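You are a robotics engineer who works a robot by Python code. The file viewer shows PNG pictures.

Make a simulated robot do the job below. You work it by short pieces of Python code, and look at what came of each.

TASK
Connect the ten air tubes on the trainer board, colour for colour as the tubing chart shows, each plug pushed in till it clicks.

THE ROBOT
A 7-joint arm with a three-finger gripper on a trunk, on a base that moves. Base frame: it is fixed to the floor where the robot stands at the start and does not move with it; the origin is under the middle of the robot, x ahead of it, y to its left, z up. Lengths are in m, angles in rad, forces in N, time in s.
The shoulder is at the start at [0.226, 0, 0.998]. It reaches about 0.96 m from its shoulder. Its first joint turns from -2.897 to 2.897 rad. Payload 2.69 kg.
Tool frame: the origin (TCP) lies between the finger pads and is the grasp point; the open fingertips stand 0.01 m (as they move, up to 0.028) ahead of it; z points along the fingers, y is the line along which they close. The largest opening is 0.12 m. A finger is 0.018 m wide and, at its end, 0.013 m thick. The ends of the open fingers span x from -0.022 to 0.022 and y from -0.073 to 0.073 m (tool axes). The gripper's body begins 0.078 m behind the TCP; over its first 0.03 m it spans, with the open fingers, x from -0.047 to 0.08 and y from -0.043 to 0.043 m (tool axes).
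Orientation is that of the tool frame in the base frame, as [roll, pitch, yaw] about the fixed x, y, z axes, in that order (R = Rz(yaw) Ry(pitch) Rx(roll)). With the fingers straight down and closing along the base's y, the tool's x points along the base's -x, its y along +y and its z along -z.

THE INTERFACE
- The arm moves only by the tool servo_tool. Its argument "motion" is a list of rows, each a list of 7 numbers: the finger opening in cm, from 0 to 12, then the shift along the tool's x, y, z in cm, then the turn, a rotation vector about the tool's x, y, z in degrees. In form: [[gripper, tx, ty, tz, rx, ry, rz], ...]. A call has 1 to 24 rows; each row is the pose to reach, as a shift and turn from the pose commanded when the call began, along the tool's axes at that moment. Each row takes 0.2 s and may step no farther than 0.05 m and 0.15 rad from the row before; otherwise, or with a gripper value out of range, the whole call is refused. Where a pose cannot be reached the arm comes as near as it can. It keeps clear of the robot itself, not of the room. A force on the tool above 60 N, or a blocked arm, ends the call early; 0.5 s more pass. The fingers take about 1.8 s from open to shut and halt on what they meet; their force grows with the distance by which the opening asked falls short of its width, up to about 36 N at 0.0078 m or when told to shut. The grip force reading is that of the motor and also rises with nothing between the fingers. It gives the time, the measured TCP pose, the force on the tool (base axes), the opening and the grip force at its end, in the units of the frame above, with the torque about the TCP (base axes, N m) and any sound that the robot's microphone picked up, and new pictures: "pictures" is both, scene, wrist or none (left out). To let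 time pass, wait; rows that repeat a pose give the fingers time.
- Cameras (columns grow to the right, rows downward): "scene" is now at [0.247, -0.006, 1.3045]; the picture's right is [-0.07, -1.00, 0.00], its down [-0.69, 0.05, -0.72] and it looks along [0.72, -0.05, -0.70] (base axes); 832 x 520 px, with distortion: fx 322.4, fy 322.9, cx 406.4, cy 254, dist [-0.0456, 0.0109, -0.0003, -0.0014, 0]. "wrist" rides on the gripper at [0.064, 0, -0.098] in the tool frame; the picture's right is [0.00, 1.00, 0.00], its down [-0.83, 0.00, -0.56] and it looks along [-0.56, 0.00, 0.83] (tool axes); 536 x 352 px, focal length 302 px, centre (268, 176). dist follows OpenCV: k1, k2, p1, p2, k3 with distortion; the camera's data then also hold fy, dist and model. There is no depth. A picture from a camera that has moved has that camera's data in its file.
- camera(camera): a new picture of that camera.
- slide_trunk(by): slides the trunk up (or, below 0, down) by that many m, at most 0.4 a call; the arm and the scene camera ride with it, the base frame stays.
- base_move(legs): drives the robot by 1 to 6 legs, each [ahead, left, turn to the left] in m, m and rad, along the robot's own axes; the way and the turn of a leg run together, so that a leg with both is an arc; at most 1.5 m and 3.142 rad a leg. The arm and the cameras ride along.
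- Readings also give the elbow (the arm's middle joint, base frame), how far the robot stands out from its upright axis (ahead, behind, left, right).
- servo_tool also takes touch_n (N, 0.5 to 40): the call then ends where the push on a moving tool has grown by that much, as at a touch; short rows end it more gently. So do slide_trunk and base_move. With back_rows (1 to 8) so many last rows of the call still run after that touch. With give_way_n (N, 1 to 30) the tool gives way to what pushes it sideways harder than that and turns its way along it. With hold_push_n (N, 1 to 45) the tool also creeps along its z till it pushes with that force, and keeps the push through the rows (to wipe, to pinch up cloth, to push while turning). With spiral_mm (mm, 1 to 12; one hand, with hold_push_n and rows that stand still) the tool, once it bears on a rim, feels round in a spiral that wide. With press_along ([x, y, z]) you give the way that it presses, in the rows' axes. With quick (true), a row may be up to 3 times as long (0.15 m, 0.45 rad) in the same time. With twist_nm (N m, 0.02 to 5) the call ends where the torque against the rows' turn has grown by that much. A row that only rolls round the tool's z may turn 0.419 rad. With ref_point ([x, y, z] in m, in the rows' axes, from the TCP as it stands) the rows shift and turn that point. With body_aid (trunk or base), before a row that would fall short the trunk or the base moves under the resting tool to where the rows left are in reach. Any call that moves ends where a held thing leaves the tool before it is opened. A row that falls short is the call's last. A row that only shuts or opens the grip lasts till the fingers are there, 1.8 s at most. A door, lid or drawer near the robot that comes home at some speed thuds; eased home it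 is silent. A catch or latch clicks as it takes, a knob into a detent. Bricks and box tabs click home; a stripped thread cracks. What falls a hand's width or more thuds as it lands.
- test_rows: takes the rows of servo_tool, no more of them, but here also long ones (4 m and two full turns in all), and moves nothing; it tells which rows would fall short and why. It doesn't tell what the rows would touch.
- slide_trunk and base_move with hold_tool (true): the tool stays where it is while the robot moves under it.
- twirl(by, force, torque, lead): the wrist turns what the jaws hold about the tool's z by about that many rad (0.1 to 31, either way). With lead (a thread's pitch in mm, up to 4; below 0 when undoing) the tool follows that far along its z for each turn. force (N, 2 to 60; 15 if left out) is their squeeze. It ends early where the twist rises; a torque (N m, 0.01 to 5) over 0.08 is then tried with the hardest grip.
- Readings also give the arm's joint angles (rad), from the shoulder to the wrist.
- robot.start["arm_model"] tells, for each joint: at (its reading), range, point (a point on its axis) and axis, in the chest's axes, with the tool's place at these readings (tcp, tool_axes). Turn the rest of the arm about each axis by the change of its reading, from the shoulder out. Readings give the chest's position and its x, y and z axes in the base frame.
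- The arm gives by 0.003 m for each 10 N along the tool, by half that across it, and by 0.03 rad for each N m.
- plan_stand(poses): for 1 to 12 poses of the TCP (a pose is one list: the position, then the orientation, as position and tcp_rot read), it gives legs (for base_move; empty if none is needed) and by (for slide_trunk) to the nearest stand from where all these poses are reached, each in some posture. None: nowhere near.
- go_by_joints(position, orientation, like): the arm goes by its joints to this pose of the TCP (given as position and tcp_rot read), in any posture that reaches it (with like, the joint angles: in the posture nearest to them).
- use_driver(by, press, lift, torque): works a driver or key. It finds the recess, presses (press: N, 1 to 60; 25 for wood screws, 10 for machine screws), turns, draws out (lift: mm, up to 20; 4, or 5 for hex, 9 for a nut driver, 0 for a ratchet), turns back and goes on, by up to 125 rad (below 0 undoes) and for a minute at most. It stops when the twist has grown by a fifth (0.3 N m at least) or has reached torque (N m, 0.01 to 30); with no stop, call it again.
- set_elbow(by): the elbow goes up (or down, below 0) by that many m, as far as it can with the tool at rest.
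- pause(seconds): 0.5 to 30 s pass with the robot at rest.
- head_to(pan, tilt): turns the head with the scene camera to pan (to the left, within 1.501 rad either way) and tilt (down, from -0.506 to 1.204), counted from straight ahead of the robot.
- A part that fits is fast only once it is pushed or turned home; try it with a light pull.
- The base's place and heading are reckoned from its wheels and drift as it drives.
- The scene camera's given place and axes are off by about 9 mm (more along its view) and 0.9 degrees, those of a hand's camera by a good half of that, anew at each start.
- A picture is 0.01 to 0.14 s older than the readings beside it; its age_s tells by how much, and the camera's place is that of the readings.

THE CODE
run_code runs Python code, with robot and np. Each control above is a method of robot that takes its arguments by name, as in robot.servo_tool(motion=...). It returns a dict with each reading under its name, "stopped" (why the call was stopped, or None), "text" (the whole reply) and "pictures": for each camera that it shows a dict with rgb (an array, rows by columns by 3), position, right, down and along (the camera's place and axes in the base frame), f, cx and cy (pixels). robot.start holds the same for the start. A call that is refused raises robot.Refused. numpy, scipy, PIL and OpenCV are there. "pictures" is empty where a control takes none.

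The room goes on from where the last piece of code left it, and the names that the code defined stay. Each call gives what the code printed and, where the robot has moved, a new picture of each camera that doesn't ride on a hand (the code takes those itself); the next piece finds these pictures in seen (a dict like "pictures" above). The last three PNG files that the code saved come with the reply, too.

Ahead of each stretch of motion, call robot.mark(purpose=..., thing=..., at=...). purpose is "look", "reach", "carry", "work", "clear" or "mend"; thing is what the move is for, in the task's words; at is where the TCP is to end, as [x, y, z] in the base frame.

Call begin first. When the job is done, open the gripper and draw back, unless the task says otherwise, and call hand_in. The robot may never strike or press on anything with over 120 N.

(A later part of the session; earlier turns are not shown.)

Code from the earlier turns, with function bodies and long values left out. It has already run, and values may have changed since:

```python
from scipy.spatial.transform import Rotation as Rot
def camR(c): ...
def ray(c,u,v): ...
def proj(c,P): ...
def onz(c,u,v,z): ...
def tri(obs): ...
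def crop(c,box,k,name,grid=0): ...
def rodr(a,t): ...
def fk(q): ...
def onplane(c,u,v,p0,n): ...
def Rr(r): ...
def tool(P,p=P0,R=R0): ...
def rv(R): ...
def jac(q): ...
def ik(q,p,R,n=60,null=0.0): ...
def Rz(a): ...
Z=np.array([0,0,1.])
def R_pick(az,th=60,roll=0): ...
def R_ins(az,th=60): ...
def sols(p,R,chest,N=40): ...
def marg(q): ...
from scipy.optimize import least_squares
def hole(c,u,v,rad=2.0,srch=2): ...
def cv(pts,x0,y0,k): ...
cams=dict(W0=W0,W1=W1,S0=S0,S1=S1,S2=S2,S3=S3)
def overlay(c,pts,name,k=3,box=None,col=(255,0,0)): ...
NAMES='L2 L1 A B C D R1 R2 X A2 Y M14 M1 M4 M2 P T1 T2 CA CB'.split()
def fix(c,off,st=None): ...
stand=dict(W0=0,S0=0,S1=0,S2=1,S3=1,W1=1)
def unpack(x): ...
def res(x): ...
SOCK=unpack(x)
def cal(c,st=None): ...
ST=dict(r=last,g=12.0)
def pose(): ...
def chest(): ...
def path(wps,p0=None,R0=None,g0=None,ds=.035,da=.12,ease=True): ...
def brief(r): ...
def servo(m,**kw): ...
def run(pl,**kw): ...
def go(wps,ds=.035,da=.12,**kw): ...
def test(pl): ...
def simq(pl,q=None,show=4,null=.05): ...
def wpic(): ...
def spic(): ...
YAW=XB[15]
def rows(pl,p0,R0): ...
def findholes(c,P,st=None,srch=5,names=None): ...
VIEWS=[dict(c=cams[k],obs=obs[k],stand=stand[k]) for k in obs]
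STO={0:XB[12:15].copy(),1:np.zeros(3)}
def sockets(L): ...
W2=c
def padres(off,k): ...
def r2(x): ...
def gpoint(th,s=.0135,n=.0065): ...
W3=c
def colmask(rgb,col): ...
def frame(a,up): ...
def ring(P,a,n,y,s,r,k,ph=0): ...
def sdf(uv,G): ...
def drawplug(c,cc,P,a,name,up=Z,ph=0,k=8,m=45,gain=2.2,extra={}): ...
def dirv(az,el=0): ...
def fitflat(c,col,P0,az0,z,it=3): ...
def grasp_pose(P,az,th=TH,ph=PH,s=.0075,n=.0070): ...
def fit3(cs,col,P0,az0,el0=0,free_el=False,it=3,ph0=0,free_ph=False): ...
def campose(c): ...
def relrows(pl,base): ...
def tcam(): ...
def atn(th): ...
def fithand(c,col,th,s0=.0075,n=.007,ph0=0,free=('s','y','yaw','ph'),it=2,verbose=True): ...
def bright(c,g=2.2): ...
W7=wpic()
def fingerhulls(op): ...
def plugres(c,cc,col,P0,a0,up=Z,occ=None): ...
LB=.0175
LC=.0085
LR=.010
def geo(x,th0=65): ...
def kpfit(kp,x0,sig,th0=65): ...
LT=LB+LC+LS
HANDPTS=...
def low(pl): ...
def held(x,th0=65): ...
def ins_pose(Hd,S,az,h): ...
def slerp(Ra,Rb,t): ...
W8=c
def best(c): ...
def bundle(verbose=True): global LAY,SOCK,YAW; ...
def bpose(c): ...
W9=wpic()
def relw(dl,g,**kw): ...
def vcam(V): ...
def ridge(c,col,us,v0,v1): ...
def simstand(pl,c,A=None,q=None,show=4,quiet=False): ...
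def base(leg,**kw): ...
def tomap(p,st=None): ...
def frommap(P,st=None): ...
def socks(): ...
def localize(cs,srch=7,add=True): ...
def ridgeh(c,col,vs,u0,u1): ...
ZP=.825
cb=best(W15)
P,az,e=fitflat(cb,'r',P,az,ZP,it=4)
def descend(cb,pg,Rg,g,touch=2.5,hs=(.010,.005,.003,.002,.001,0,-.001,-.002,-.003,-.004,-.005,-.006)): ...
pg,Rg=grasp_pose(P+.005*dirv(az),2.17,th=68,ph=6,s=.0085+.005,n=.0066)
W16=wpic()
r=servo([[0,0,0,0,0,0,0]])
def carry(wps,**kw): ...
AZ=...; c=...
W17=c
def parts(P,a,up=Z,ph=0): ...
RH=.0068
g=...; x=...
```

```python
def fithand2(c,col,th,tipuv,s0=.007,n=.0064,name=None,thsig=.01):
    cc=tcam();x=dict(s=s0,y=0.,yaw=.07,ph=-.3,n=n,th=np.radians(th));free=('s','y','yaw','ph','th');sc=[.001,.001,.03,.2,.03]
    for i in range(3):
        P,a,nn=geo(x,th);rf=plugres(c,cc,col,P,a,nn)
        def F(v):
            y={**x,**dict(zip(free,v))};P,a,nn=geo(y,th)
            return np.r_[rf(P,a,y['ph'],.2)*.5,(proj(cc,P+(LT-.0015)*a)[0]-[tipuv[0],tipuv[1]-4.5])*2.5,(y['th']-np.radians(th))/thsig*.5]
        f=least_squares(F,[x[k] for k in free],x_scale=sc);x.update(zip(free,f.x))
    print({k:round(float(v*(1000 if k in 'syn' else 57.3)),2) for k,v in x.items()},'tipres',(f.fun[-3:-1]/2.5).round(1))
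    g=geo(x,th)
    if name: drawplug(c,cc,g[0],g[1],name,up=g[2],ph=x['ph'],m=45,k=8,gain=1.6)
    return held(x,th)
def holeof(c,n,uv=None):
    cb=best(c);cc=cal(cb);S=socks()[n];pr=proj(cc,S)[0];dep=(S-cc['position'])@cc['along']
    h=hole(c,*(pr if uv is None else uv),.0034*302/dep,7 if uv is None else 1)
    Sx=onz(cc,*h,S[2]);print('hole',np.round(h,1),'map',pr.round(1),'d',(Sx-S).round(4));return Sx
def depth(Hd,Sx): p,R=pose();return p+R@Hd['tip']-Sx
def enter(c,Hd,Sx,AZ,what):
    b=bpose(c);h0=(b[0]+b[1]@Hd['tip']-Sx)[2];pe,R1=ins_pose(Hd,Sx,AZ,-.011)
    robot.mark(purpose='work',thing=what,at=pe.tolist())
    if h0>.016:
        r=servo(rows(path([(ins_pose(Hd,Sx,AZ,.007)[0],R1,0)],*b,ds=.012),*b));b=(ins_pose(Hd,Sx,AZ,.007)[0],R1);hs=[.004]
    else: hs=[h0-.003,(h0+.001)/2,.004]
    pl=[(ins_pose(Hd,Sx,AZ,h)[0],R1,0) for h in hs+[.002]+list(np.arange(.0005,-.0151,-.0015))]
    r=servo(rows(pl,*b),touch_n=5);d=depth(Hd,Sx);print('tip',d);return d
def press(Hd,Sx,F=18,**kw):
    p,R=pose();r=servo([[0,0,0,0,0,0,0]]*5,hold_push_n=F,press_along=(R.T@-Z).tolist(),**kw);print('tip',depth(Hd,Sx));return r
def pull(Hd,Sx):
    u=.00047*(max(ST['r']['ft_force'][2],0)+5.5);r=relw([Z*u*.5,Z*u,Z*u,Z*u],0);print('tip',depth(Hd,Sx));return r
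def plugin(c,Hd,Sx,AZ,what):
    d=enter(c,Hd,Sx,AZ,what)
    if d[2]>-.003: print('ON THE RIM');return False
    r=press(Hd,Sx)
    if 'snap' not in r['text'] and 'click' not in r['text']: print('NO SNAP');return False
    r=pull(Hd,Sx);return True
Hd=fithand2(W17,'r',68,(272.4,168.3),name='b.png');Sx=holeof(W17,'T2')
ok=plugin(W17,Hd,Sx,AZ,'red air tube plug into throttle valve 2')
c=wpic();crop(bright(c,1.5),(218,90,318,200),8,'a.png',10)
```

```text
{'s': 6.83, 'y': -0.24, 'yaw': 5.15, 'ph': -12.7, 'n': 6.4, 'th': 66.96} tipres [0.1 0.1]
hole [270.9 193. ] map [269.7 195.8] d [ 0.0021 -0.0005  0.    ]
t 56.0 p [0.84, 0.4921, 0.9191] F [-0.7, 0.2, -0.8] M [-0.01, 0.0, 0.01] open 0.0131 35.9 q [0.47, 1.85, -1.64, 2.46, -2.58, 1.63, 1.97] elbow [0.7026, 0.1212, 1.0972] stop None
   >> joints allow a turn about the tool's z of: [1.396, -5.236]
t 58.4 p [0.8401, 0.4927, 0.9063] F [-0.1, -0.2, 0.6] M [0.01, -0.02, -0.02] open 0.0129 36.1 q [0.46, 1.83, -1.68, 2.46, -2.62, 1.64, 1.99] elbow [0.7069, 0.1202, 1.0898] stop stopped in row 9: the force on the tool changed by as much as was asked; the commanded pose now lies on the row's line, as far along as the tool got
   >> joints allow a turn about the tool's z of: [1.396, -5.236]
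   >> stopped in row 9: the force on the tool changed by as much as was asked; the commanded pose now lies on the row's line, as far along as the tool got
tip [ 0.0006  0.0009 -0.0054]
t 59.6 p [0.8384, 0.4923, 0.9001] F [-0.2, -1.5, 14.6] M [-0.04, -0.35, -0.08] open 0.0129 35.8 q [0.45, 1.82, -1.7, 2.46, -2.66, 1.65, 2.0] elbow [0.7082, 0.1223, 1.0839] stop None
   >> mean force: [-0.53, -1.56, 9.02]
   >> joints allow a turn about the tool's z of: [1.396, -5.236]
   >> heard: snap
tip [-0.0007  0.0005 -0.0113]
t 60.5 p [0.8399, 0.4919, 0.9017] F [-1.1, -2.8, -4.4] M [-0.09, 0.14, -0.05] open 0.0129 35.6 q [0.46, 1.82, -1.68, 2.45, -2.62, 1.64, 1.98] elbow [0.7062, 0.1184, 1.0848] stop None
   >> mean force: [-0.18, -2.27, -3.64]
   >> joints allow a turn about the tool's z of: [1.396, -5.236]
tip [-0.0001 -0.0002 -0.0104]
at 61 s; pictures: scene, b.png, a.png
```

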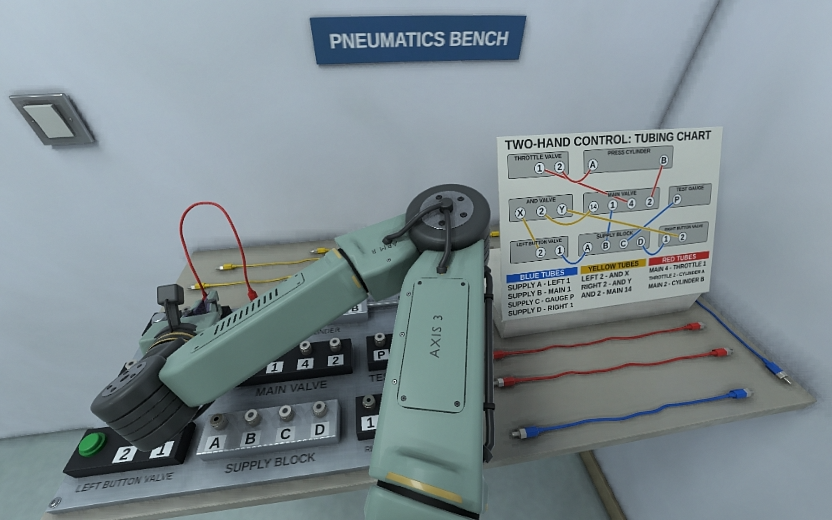

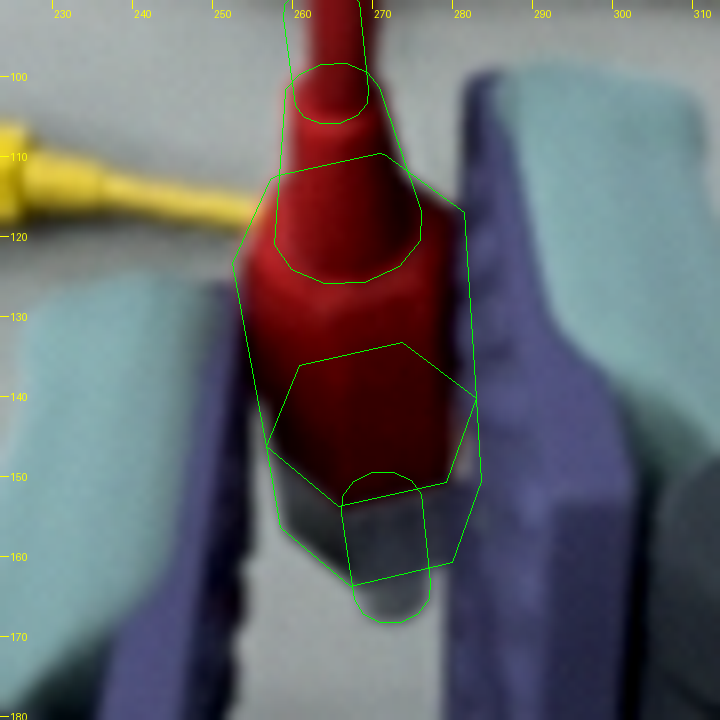

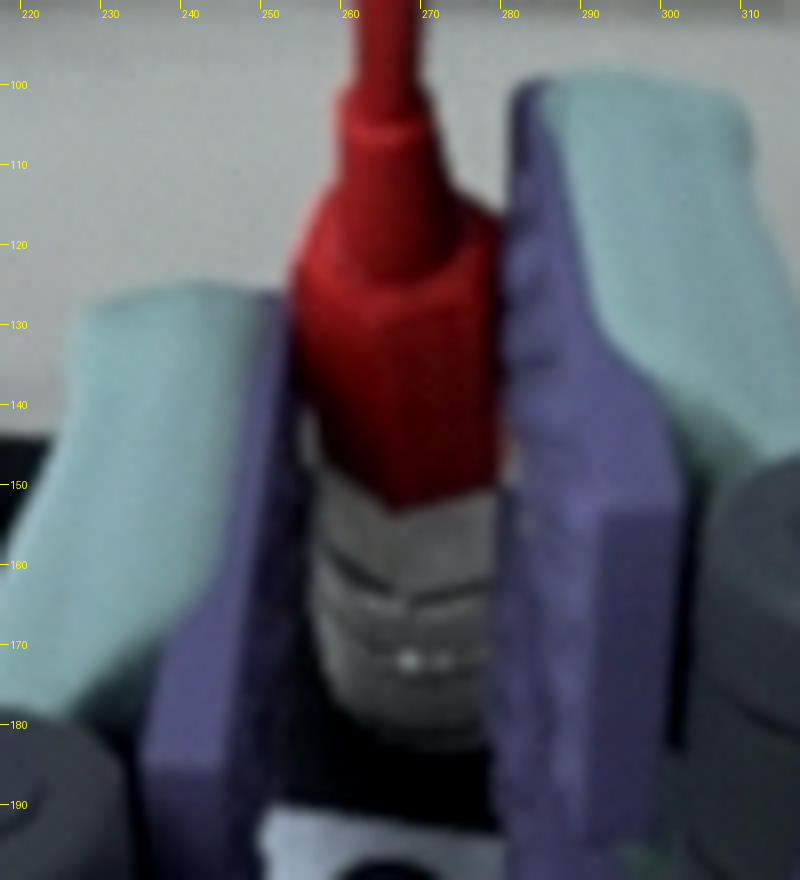

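```python
def letgo(what,to,Rto=None,g=2.3,back=.04):
    p,R=pose();h=R[:,2]*[1,1,0];h/=np.linalg.norm(h)
    robot.mark(purpose='clear',thing=what,at=list(map(float,to)))
    relw([-Z*.0015],2.3)
    return go([(p-h*back+Z*.02,R,2.3),(to,R if Rto is None else Rto,g)])
r=letgo('red air tube plug in throttle valve 2',[.775,.45,1.0],R_ins(YAW+.45,52))
c=wpic();crop(c,(0,0,536,352),2,'a.png',20)
S=socks();Hn=held(dict(s=.007,n=.0064,y=-.0002,yaw=.088,ph=-.25,th=np.radians(67)),68)
def evalstand(keys,cands,p=None,R=None):
    p0,R0_=pose();c0,A0=chest()
    for dx,dy in cands:
        d=np.array([dx,dy,0]);pl=path([(k[0],k[1],2) for k in keys],p0+d,R0_,ds=.05,da=.14);m,E,Qs=simstand(pl,c0+d,quiet=True);Qs=np.array(Qs)
        el=np.array([A0@fk(q)[2][3]+c0+d for q in Qs])
        print((dx,dy),'m',round(m,2),'E',round(E,4),'qmin',Qs.min(0).round(2),'qmax',Qs.max(0).round(2),'elb x<',el[:,0].max().round(2),'y>',el[:,1].min().round(2),'z>',el[:,2].min().round(2))
def up(k,h=.08): return (k[0]+[0,0,h],k[1])
kA=grasp_pose(np.array([.688,.011,ZP]),1.35,68,5);kM=ins_pose(Hn,S['M4'],YAW+.35,-.011);kT=grasp_pose(np.array([.71,.07,ZP]),-1.7,66,9);k1=ins_pose(Hn,S['T1'],YAW+.1,-.011)
evalstand([up(kA),kA,up(kA),up(kM),kM,up(kM),up(kT),kT,up(kT),up(k1),k1],[(-.18,-.17),(-.22,-.17),(-.2,-.1),(-.15,-.22),(-.25,-.1),(-.2,-.25)])
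```

```text
t 61.2 p [0.8396, 0.4928, 0.9019] F [1.0, 0.2, 0.9] M [0.0, 0.0, 0.0] open 0.0222 0.1 q [0.45, 1.82, -1.68, 2.45, -2.63, 1.65, 1.98] elbow [0.7073, 0.124, 1.0853] stop None
   >> joints allow a turn about the tool's z of: [1.396, -5.236]
t 62.3 p [0.7981, 0.4851, 0.9277] F [0.7, 0.0, -0.3] M [0.03, -0.03, 0.01] open 0.0222 0.0 q [0.48, 1.85, -1.55, 2.56, -2.48, 1.7, 1.97] elbow [0.6981, 0.112, 1.0994] stop None
   >> out of reach, approached as far as the arm can: row 3 (row 3: joint 4 at its end (1 is at the shoulder); short by 0.012 m and 0.035 rad)
   >> joints allow a turn about the tool's z of: [1.571, -5.061]
(-0.18, -0.17) m 0.0 E 0.0 qmin [-0.21  1.62 -1.78  1.34 -2.72  1.25 -0.45] qmax [ 1.15  1.99 -1.19  2.57 -1.04  1.85  2.38] elb x< 0.56 y> -0.23 z> 1.02
(-0.22, -0.17) m 0.01 E 0.0 qmin [-0.23  1.61 -1.78  1.19 -2.71  1.19 -0.53] qmax [ 1.04  1.98 -1.22  2.56 -1.08  1.84  2.33] elb x< 0.52 y> -0.21 z> 1.02
(-0.2, -0.1) m 0.0 E 0.0043 qmin [-0.01  1.6  -1.73  1.49 -2.72  1.14 -0.62] qmax [ 1.19  1.97 -1.2   2.57 -1.05  1.81  2.19] elb x< 0.55 y> -0.16 z> 1.01
(-0.15, -0.22) m 0.0 E 0.0 qmin [-0.35  1.63 -1.82  1.25 -2.68  1.35 -0.3 ] qmax [ 1.15  2.01 -1.18  2.56 -1.04  1.88  2.53] elb x< 0.58 y> -0.28 z> 1.02
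(-0.25, -0.1) m 0.0 E 0.0 qmin [-0.05  1.58 -1.73  1.27 -2.7   1.07 -0.71] qmax [ 1.1   1.95 -1.23  2.56 -1.09  1.79  2.12] elb x< 0.5 y> -0.15 z> 1.0
(-0.2, -0.25) m 0.01 E 0.0 qmin [-0.49  1.61 -1.85  0.89 -2.68  1.23 -0.37] qmax [ 0.99  1.99 -1.22  2.56 -1.09  1.88  2.54] elb x< 0.53 y> -0.28 z> 1.02
at 62 s; pictures: scene, a.png
```

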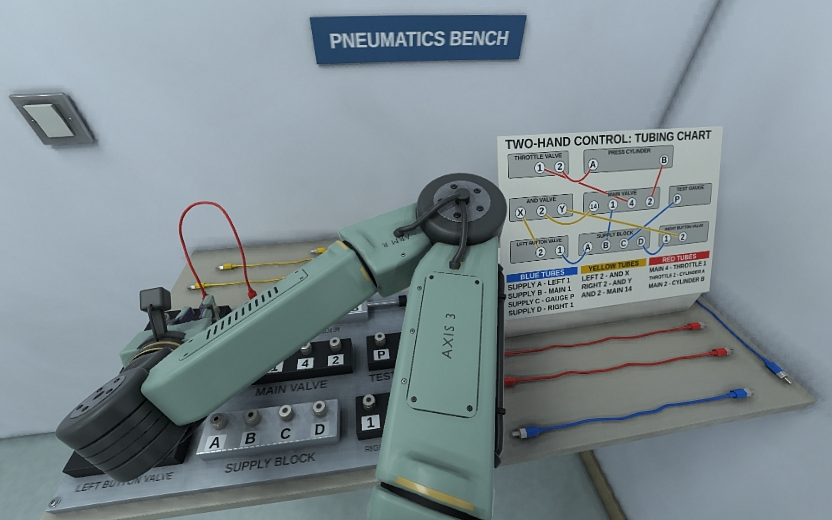

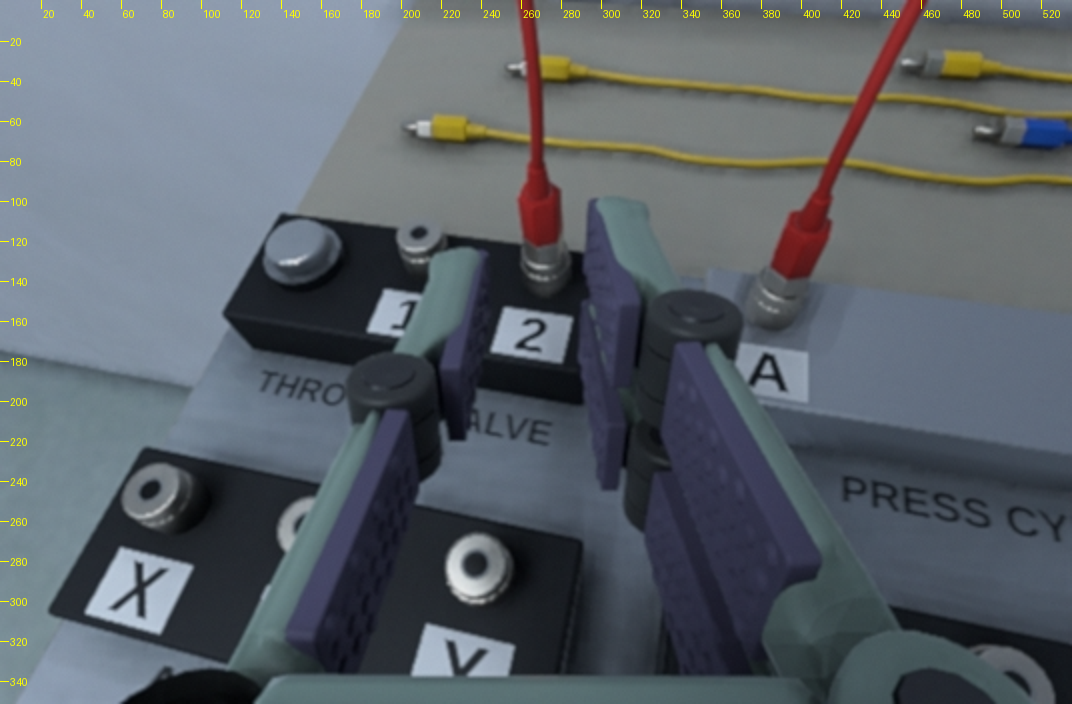

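```python
def safe(wps,mmin=.03,**kw):
    pl=path(wps,**kw);m,E,Qs=simstand(pl,chest()[0],quiet=True);c0,A0=chest();el=np.array([A0@fk(q)[2][3]+c0 for q in Qs])
    print('rows',len(pl),'margin',round(m,2),'err',round(E,4),'low',low(pl)[::3],'elb',el.min(0).round(2),el.max(0).round(2),'q',Qs[-1].round(2))
    if E>1e-3 or m<mmin: raise RuntimeError('path not in reach')
    return pl
def baseto(dx,dy,dth=0,**kw):
    th=ST['r']['robot x, y, heading'][2];v=Rz(-th)@[dx,dy,0];return base([float(v[0]),float(v[1]),dth],**kw)
robot.mark(purpose='reach',thing='red air tube in front of the chart',at=kA[0].tolist())
run(safe([([.805,.47,.985],R_ins(YAW+.35,48),2.3)],mmin=0))
r=baseto(-.22,-.17);c=wpic();L=localize([c,r['pictures']['scene']])
crop(c,(0,0,536,352),2,'a.png',20)
```

```text
rows 5 margin 0.02 err 0.0 low [0.902, 0.944] elb [0.67 0.07 1.1 ] [0.69 0.1  1.11] q [ 0.65  1.86 -1.19  2.39 -1.93  1.53  1.49]
t 63.6 p [0.8034, 0.4688, 0.9853] F [0.3, -0.4, 0.3] M [-0.02, -0.02, 0.01] open 0.0222 0.0 q [0.66, 1.87, -1.19, 2.39, -1.92, 1.52, 1.49] elbow [0.6643, 0.0642, 1.1202] stop None
   >> joints allow a turn about the tool's z of: [1.745, -4.538]
t 65.9 p [0.5867, 0.2965, 0.9864] F [0.0, 0.4, -0.1] M [-0.01, 0.04, 0.0] open 0.0222 0.2 q [0.65, 1.87, -1.19, 2.39, -1.93, 1.52, 1.49] elbow [0.4467, -0.1079, 1.1168] stop None
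[-0.0562, 0.1065, -0.069] [0.0676, 0.099, 0.9989]
stand 3 [ 0.      0.0036 -0.0009] n [['L1', 'A', 'B', 'C', 'D', 'R2', 'M4', 'M2', 'P'], ['D', 'R1', 'R2']] rms 0.26 max 0.5
at 66 s; pictures: scene, a.png
```

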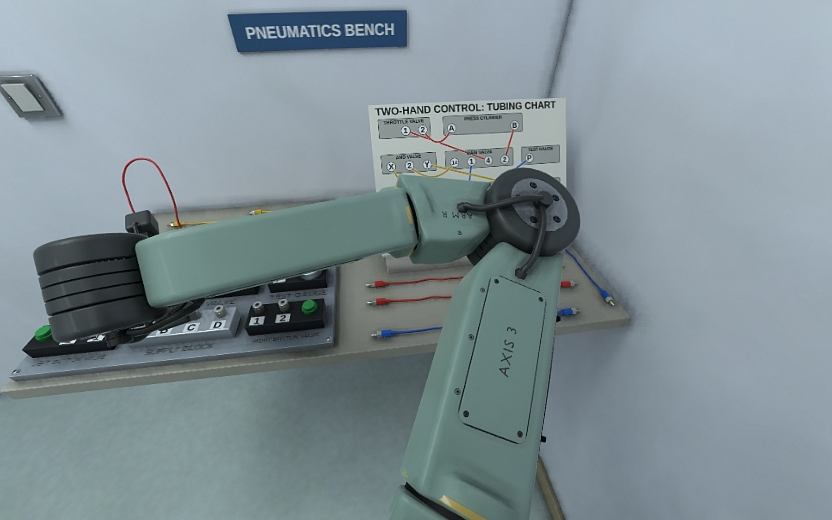

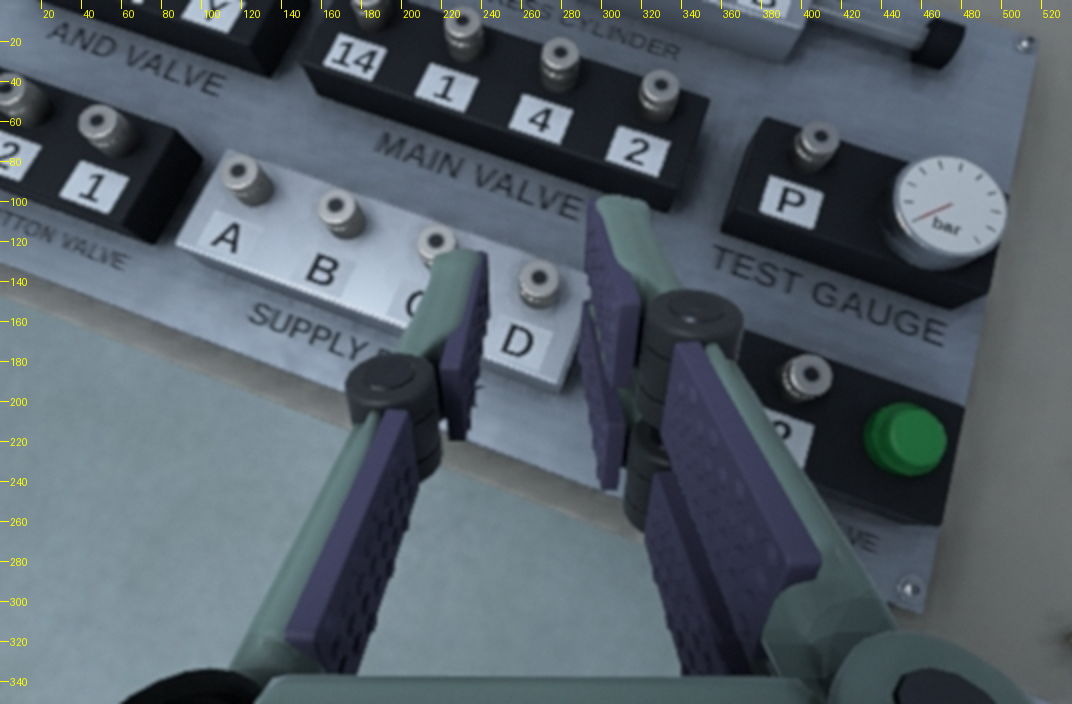

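```python
for cb,o in L:
    if 'dist' not in cb: VIEWS.append(dict(c=cb,obs=o,stand=3,b=1))
bundle(False)
C={k:cal(cams[k],STO[stand[k]]) for k in cams};cW=lambda w_:cal(best(w_),STO[w_.get('stand',1)])
print('chart BL',tri([(cW(W2),123.5,231),(cW(W3),73.5,194),(cW(W7),65.5,273),(C['S1'],676.5,269)]))
print('foot FL',tri([(cW(W2),130.5,206.5),(cW(W3),101,145),(cW(W7),86,210)]))
print('foot top FL',tri([(cW(W3),88,189.5),(cW(W7),80,258)]))
print('chart TL',tri([(C['S0'],374.5,82.5),(C['S3'],470.5,114)]))
for w_,uv in ((W3,(54,145)),(W2,(112,195))):
    print(fitflat(best(w_),'r',onz(cW(w_),*uv,ZP),1.45,ZP,it=4))
print('gauge',tri([(cal(best(c),STO[3]),475,102),(C['W0'],209,270.5)]),'green',tri([(cal(best(c),STO[3]),457,219),(C['W0'],201,218.5)]))
cc=cal(best(c),STO[3]);print('board FR',tri([(cc,461,306),(C['W0'],175,158.5),(C['S1'],544,291.5)]), 'block corner',tri([(cc,280,194),(C['S2'],591,314.5)]))
```

```text
chart BL (array([0.7198, 0.0045, 0.874 ]), [0.0004, 0.0015, 0.0023, 0.0012])
foot FL (array([ 0.7204, -0.0094,  0.8194]), [0.0035, 0.0022, 0.0014])
foot top FL (array([ 0.719 , -0.0101,  0.8614]), [0.0011, 0.0011])
chart TL (array([ 0.8712, -0.0076,  1.134 ]), [0.0, 0.0])
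(array([0.6856, 0.0083, 0.825 ]), np.float64(1.4745486799330088), np.float64(0.07319221005446389))
(array([0.6865, 0.0084, 0.825 ]), np.float64(1.4211594019882936), np.float64(0.0727945422550356))
gauge (array([0.7205, 0.1544, 0.874 ]), [0.0004, 0.0004]) green (array([0.6183, 0.1558, 0.8731]), [0.0008, 0.0008])
board FR (array([0.5546, 0.1219, 0.8312]), [0.0018, 0.0, 0.0018]) block corner (array([0.6033, 0.2949, 0.8614]), [0.0015, 0.0015])
at 66 s; pictures: none, as the robot has not moved
```

```python
P=frommap([.686,.0084,ZP]);az=1.46
pg,Rg=grasp_pose(P+.005*dirv(az),1.38,th=67,ph=0,s=.013,n=.006)
robot.mark(purpose='reach',thing='red air tube in front of the chart, left plug',at=pg.tolist())
p,R=pose()
run(safe([([.63,.12,.97],slerp(R,Rg,.55),2.0),(pg+[-.012,.01,.065],Rg,2.0),(pg+[-.003,0,.028],Rg,2.0)]))
def lookplug(col,P,az,z=None,show=True):
    c=wpic();cb=best(c);P,az,e=fitflat(cb,col,P,az,ZP if z is None else z,it=5);print('plug',P,round(az,3),'e',round(e,3))
    if show: crop(c,(0,0,536,352),2.5,'a.png',20);drawplug(cb,cal(cb),P,dirv(az),'b.png',m=50,k=7,gain=1.7)
    return cb,P,az
cb,P,az=lookplug('r',P,az)
print(proj(cal(cb),frommap([.7198,.0045,.874])))
```

```text
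rows 22 margin 0.18 err 0.0 low [0.951, 0.945, 0.94, 0.936, 0.932, 0.917, 0.894, 0.847] elb [ 0.34 -0.22  1.03] [ 0.44 -0.11  1.11] q [ 1.1   1.63 -1.38  1.66 -1.19  1.5   2.28]
t 70.6 p [0.6806, 0.0061, 0.8807] F [-0.7, 0.4, -0.2] M [0.02, 0.03, -0.01] open 0.0206 0.1 q [1.06, 1.44, -1.2, 1.67, -1.36, 1.68, 2.35] elbow [0.3567, -0.2191, 0.9659] stop None
   >> joints allow a turn about the tool's z of: [0.698, -5.236]
plug [0.6855 0.0079 0.825 ] 1.479 e 0.058
[[175.0975 162.0749]]
at 71 s; pictures: scene, a.png, b.png
```

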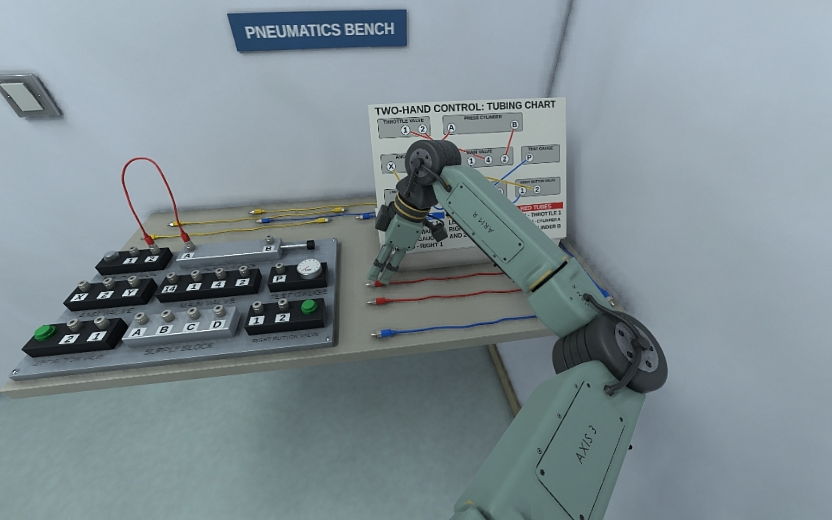

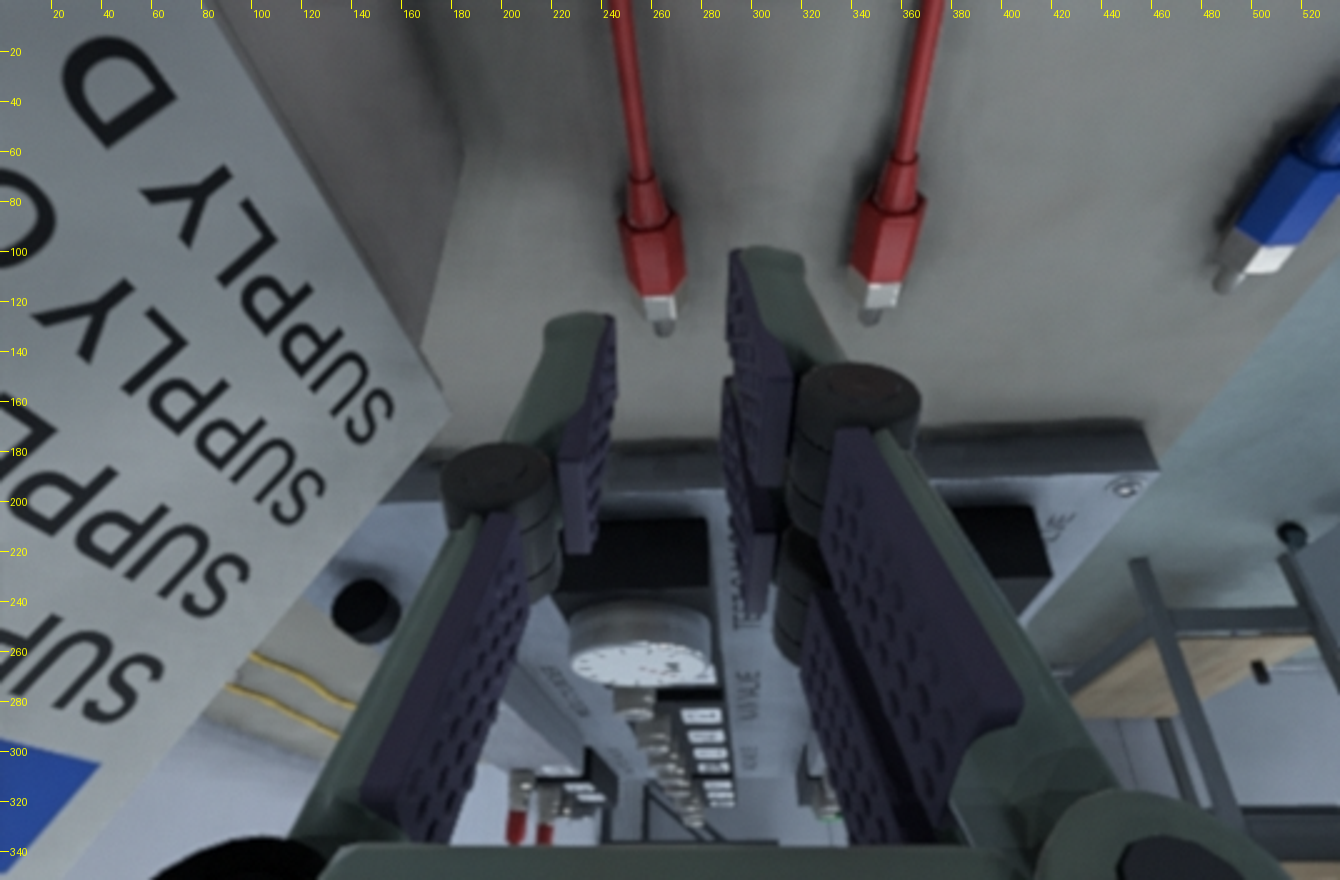

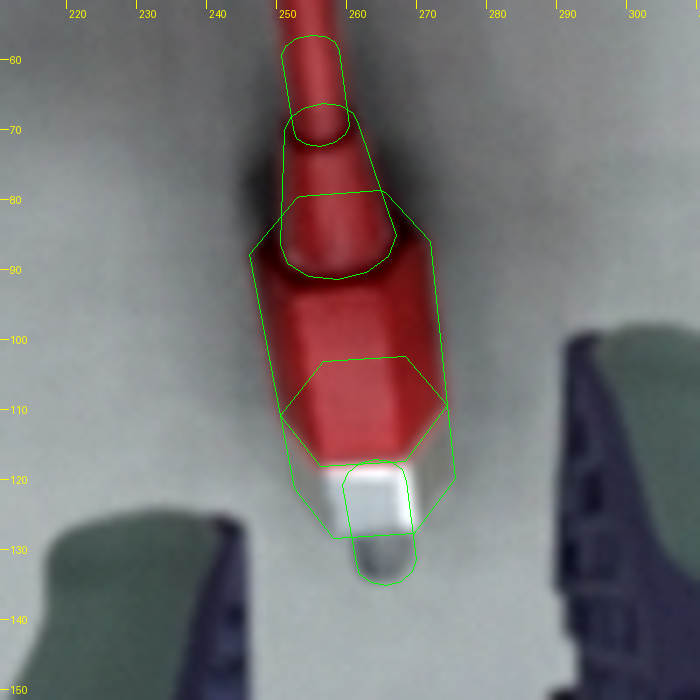

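```python
W18=cb
CBL,e=tri([(cW(W2),123.5,231),(cW(W3),73.5,194),(cal(cb,STO[3]),179.5,165.5),(C['S1'],676.5,269)]);print(CBL,e)
cbl=onz(cal(cb),179.5,165.5,.874);print(cbl)
nrm=np.array([-(1.134-.874),0,.8712-.7198]);nrm=Rz(YAW)@(nrm/np.linalg.norm(nrm))
def knuckle(op): return np.array([[x,-(op/2+.0115)+.0095*np.cos(t),-.024+.0095*np.sin(t)] for x in(-.011,.011) for t in np.arange(12)*np.pi/6])
def clr(p,R,op=.0206):
    K=p+np.vstack([knuckle(op),HANDPTS])@R.T;return round(float(min((K[K[:,2]>.868]-cbl)@nrm)),4),round(float(cbl[0]-K[K[:,2]<.885][:,0].max()),4)
d=dirv(az);lf=np.cross(Z,d)
pA,RA=grasp_pose(P+.005*d+.0013*lf,1.40,th=67,ph=0,s=.013,n=.006)
pB,RB=grasp_pose(P+.005*d+.0115*lf,1.42,th=67,ph=8,s=.013,n=.0068)
print(clr(pA+[0,0,.0012],RA),clr(pB,RB),clr(*campose(cb)))
Pr,azr,e=fitflat(cb,'r',onz(cal(cb),357,80,ZP),1.47,ZP);print(Pr,azr,(Pr-P)@lf)
```

```text
[0.7192 0.0057 0.874 ] [0.0011, 0.0012, 0.0012, 0.0008]
[0.719  0.0037 0.874 ]
(0.0041, 0.004) (0.0055, 0.0069) (0.0193, 0.0129)
[0.6356 0.0128 0.825 ] 1.455794973702786 0.05015290968019318
at 71 s; pictures: none, as the robot has not moved
```

```python
pl=[(pA+[-.0015,0,.018],RA,2.0),(pA+[0,0,.010],RA,2.0),(pA+[0,0,.005],RA,2.0),(pA+[0,0,.002],RA,2.0)]
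pl+=[(pA+(pB-pA)*t+[0,0,.002],slerp(RA,RB,t*t),2.0) for t in(.3,.55,.8,1)]
pl+=[(pB+[0,0,h],RB,2.0) for h in(.001,0,-.001,-.002,-.003,-.004,-.005)]
r=servo(rows(pl,*campose(cb)),touch_n=2.5);print(pB)
c=wpic();x,g=fithand(c,'r',67,s0=.008,n=.0066,ph0=-.1)
crop(c,(0,0,536,352),2,'b.png',20);crop(bright(c,1.6),(218,80,318,180),8,'a.png',10)
```

```text
t 73.9 p [0.6774, 0.0089, 0.8515] F [0.0, 0.0, 0.0] M [-0.02, 0.01, 0.0] open 0.0206 0.1 q [1.0, 1.43, -1.25, 1.57, -1.31, 1.74, 2.3] elbow [0.3699, -0.2033, 0.9646] stop stopped in row 12: the force on the tool changed by as much as was asked; the commanded pose now lies on the row's line, as far along as the tool got
   >> joints allow a turn about the tool's z of: [0.698, -5.236]
   >> stopped in row 12: the force on the tool changed by as much as was asked; the commanded pose now lies on the row's line, as far along as the tool got
[0.6777 0.0097 0.8523]
{'s': 8.961, 'y': -3.664, 'yaw': 7.323, 'ph': -7.2, 'n': 6.6, 'th': 67.005, 'e': 0.088}
at 74 s; pictures: scene, b.png, a.png
```

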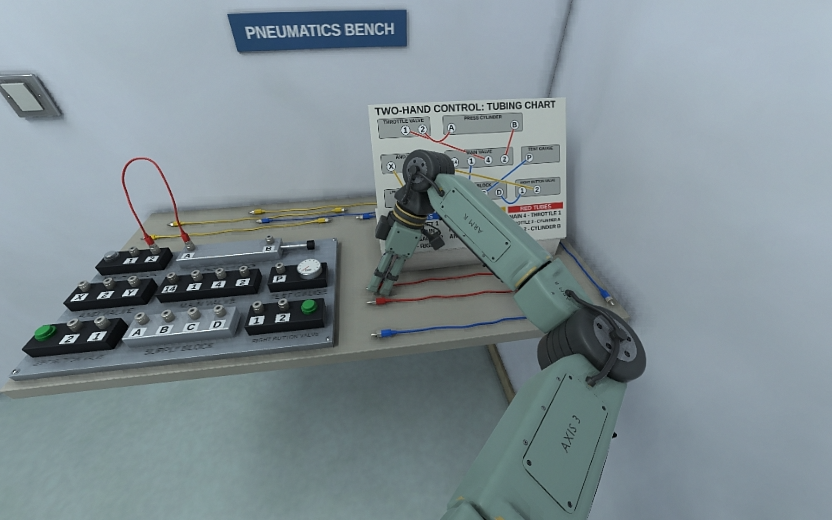

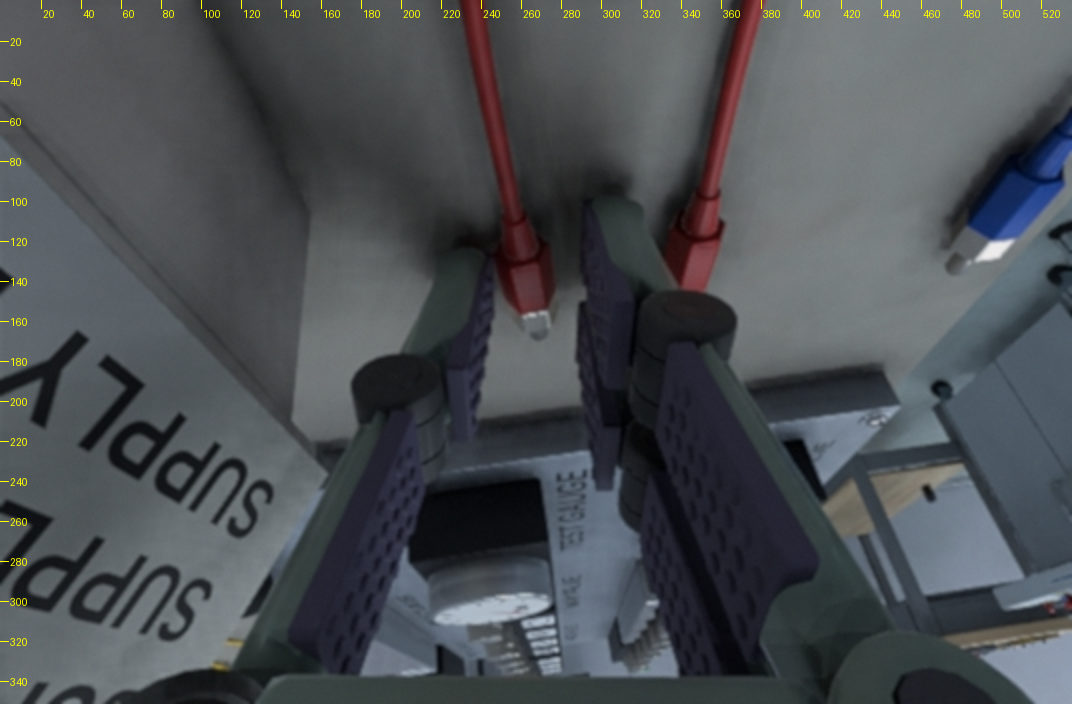

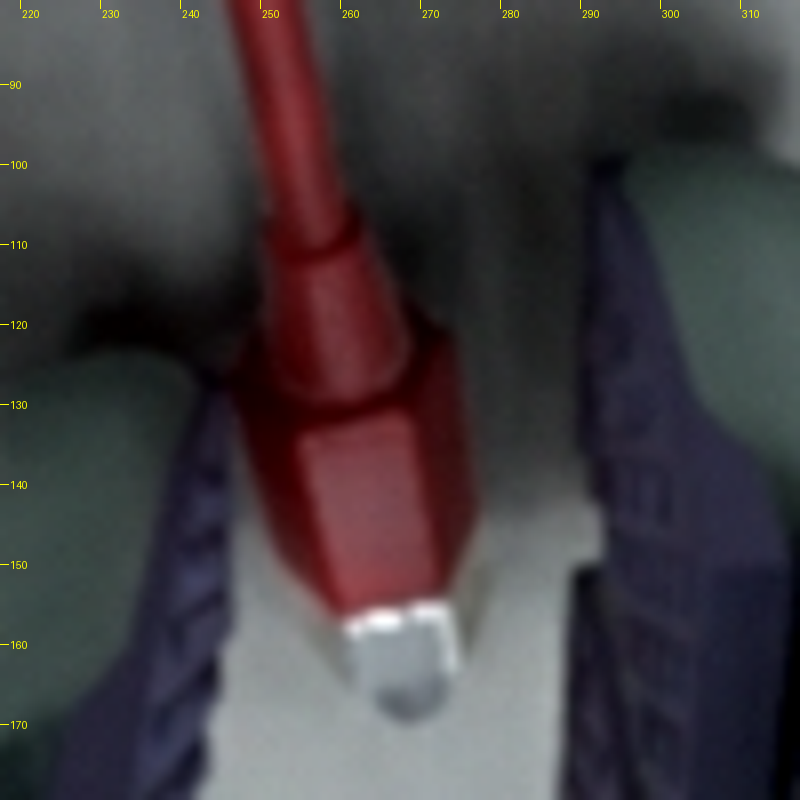

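```python
def grip():
    r=servo([[0,0,0,0,0,0,0]]);c=wpic();crop(bright(c,1.6),(228,80,308,180),7,'c.png',10)
    if not .0113<r['opening']<.0142: raise RuntimeError('grip width')
    return c
def hover(n,AZ,h=.014,Hd=None): return ins_pose(Hd or Hn,socks()[n],AZ,h)
def lookin():
    c=wpic();crop(c,(0,0,536,352),2.5,'a.png',20);crop(bright(c,1.5),(238,90,298,200),10,'b.png',10);return c
grip()
AZ=YAW+.25;p,R=pose();p1,R1=hover('M4',AZ)
robot.mark(purpose='carry',thing='red air tube plug to main valve 4',at=p1.tolist())
run(safe([(p+[-.008,.01,.045],R,0),([.68,.13,.955],slerp(R,R1,.45),0),(p1+[-.005,-.05,.025],slerp(R,R1,.93),0),(p1,R1,0)]))
c=lookin()
```

```text
t 74.6 p [0.6785, 0.0092, 0.8535] F [-1.0, -0.4, 0.9] M [0.0, 0.04, 0.01] open 0.0136 29.2 q [1.0, 1.43, -1.25, 1.57, -1.31, 1.74, 2.31] elbow [0.3699, -0.2052, 0.9595] stop None
   >> mean force: [-0.05, -0.33, 0.54]
   >> joints allow a turn about the tool's z of: [0.698, -5.236]
rows 23 margin 0.24 err 0.0 low [0.836, 0.889, 0.911, 0.919, 0.915, 0.914, 0.915, 0.899] elb [ 0.37 -0.21  0.98] [ 0.48 -0.07  1.11] q [ 0.52  1.78 -1.62  2.2  -2.62  1.35  1.76]
t 79.7 p [0.7202, 0.3242, 0.9242] F [0.1, -0.2, -0.5] M [-0.03, -0.06, 0.04] open 0.0136 35.4 q [0.52, 1.82, -1.65, 2.2, -2.62, 1.33, 1.8] elbow [0.4764, -0.0732, 1.0848] stop None
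   >> joints allow a turn about the tool's z of: [1.745, -5.061]
at 80 s; pictures: scene, c.png, a.png, b.png
```

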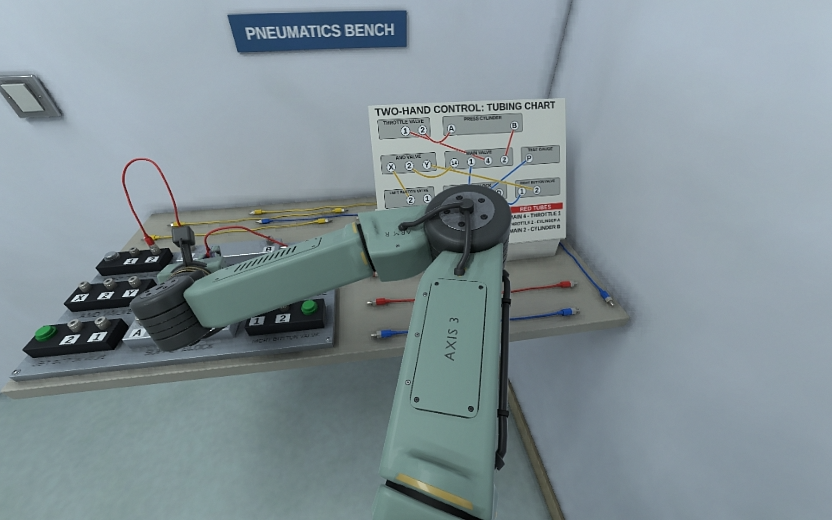

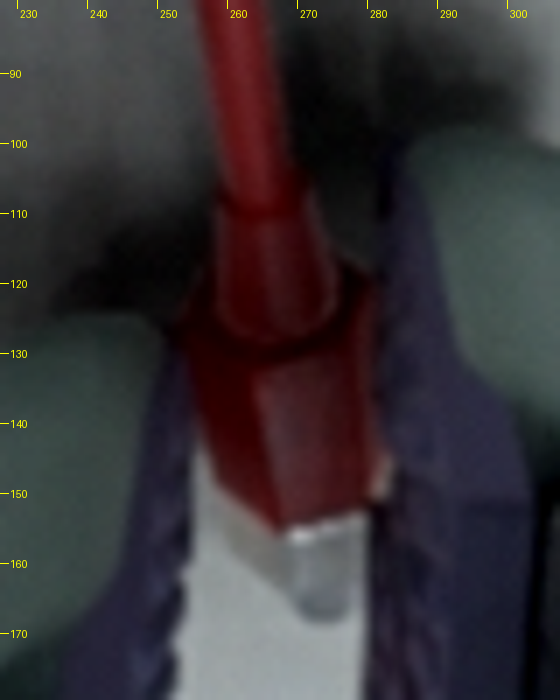

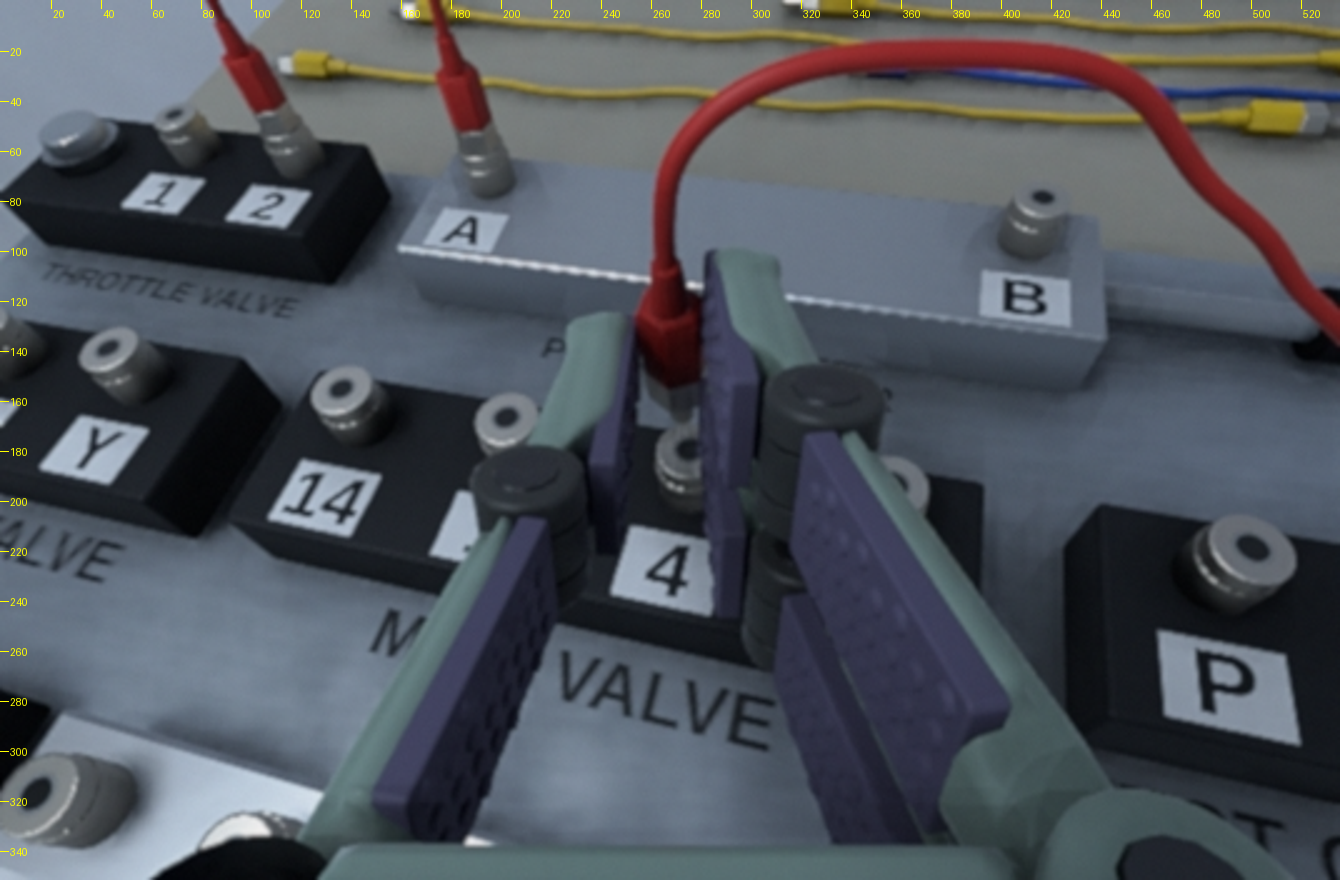

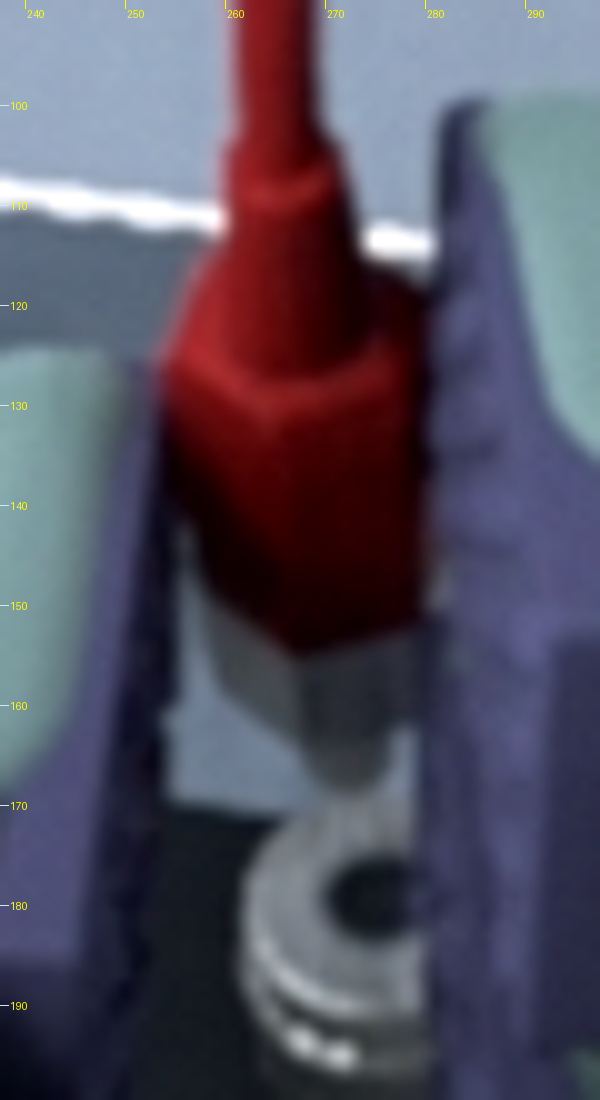

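```python
USED=['CA','T2']
def holeof2(c,n,skip=()):
    cb=best(c);k=ST['stand'];o=findholes(cb,SOCK,STO[k],srch=7,names=[m for m in NAMES if m not in USED and m not in skip]);cc=cal(cb);S=socks()
    def F(x):
        c2=dict(cc);c2['position']=cc['position']+x[:3];c2['right'],c2['down'],c2['along']=(Rot.from_rotvec(x[3:]).as_matrix()@camR(cc)).T
        F.c=c2;return np.r_[((proj(c2,[S[m] for m in o])-np.array(list(o.values())))/.3).ravel(),x/np.array([.002,.002,.001,.003,.003,.004])]
    f=least_squares(F,np.zeros(6),x_scale=.002,loss='soft_l1');res=F(f.x)[:-6]*.3
    uv=proj(F.c,S[n])[0];Sx=cc['position']+camR(cc)@(camR(F.c).T@(S[n]-F.c['position']))
    print('from',list(o),'max res',np.abs(res).max().round(1),'hole px',uv.round(1),'d',(Sx-S[n]).round(4));return Sx
Hd=fithand2(c,'r',67,(272.1,169.2));Sx=holeof2(c,'M4')
ok=plugin(c,Hd,Sx,AZ,'red air tube plug into main valve 4')
c=wpic();crop(bright(c,1.5),(218,90,318,200),6,'a.png',10)
```

```text
{'s': 8.35, 'y': -0.19, 'yaw': 4.85, 'ph': -12.0, 'n': 6.4, 'th': 66.2} tipres [ 0.1 -0. ]
from ['Y', 'M14', 'M1', 'P', 'T1', 'CB'] max res 0.3 hole px [275.4 179.2] d [ 0.0005 -0.0005 -0.0006]
t 82.6 p [0.7195, 0.3238, 0.9087] F [0.0, 0.4, 0.8] M [0.01, -0.02, 0.0] open 0.013 35.8 q [0.51, 1.8, -1.68, 2.2, -2.65, 1.33, 1.8] elbow [0.4819, -0.0689, 1.0734] stop stopped in row 12: the force on the tool changed by as much as was asked; the commanded pose now lies on the row's line, as far along as the tool got
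   >> joints allow a turn about the tool's z of: [1.745, -5.061]
   >> stopped in row 12: the force on the tool changed by as much as was asked; the commanded pose now lies on the row's line, as far along as the tool got
tip [ 0.0004  0.0001 -0.0046]
t 83.8 p [0.7183, 0.3235, 0.9016] F [0.8, -0.3, 14.0] M [0.04, -0.39, -0.02] open 0.013 35.8 q [0.51, 1.78, -1.7, 2.2, -2.68, 1.34, 1.81] elbow [0.4833, -0.0705, 1.0695] stop None
   >> mean force: [-0.15, -0.11, 9.51]
   >> joints allow a turn about the tool's z of: [1.571, -5.061]
   >> heard: snap
tip [-0.0004 -0.0002 -0.0113]
t 84.7 p [0.7181, 0.3226, 0.9025] F [-0.4, 1.4, -2.7] M [-0.02, 0.07, 0.02] open 0.013 35.8 q [0.51, 1.78, -1.68, 2.2, -2.64, 1.33, 1.79] elbow [0.4838, -0.0678, 1.075] stop None
   >> mean force: [-0.58, 0.79, -2.04]
   >> joints allow a turn about the tool's z of: [1.745, -5.061]
tip [-0.0015 -0.0012 -0.0112]
at 85 s; pictures: scene, a.png
```

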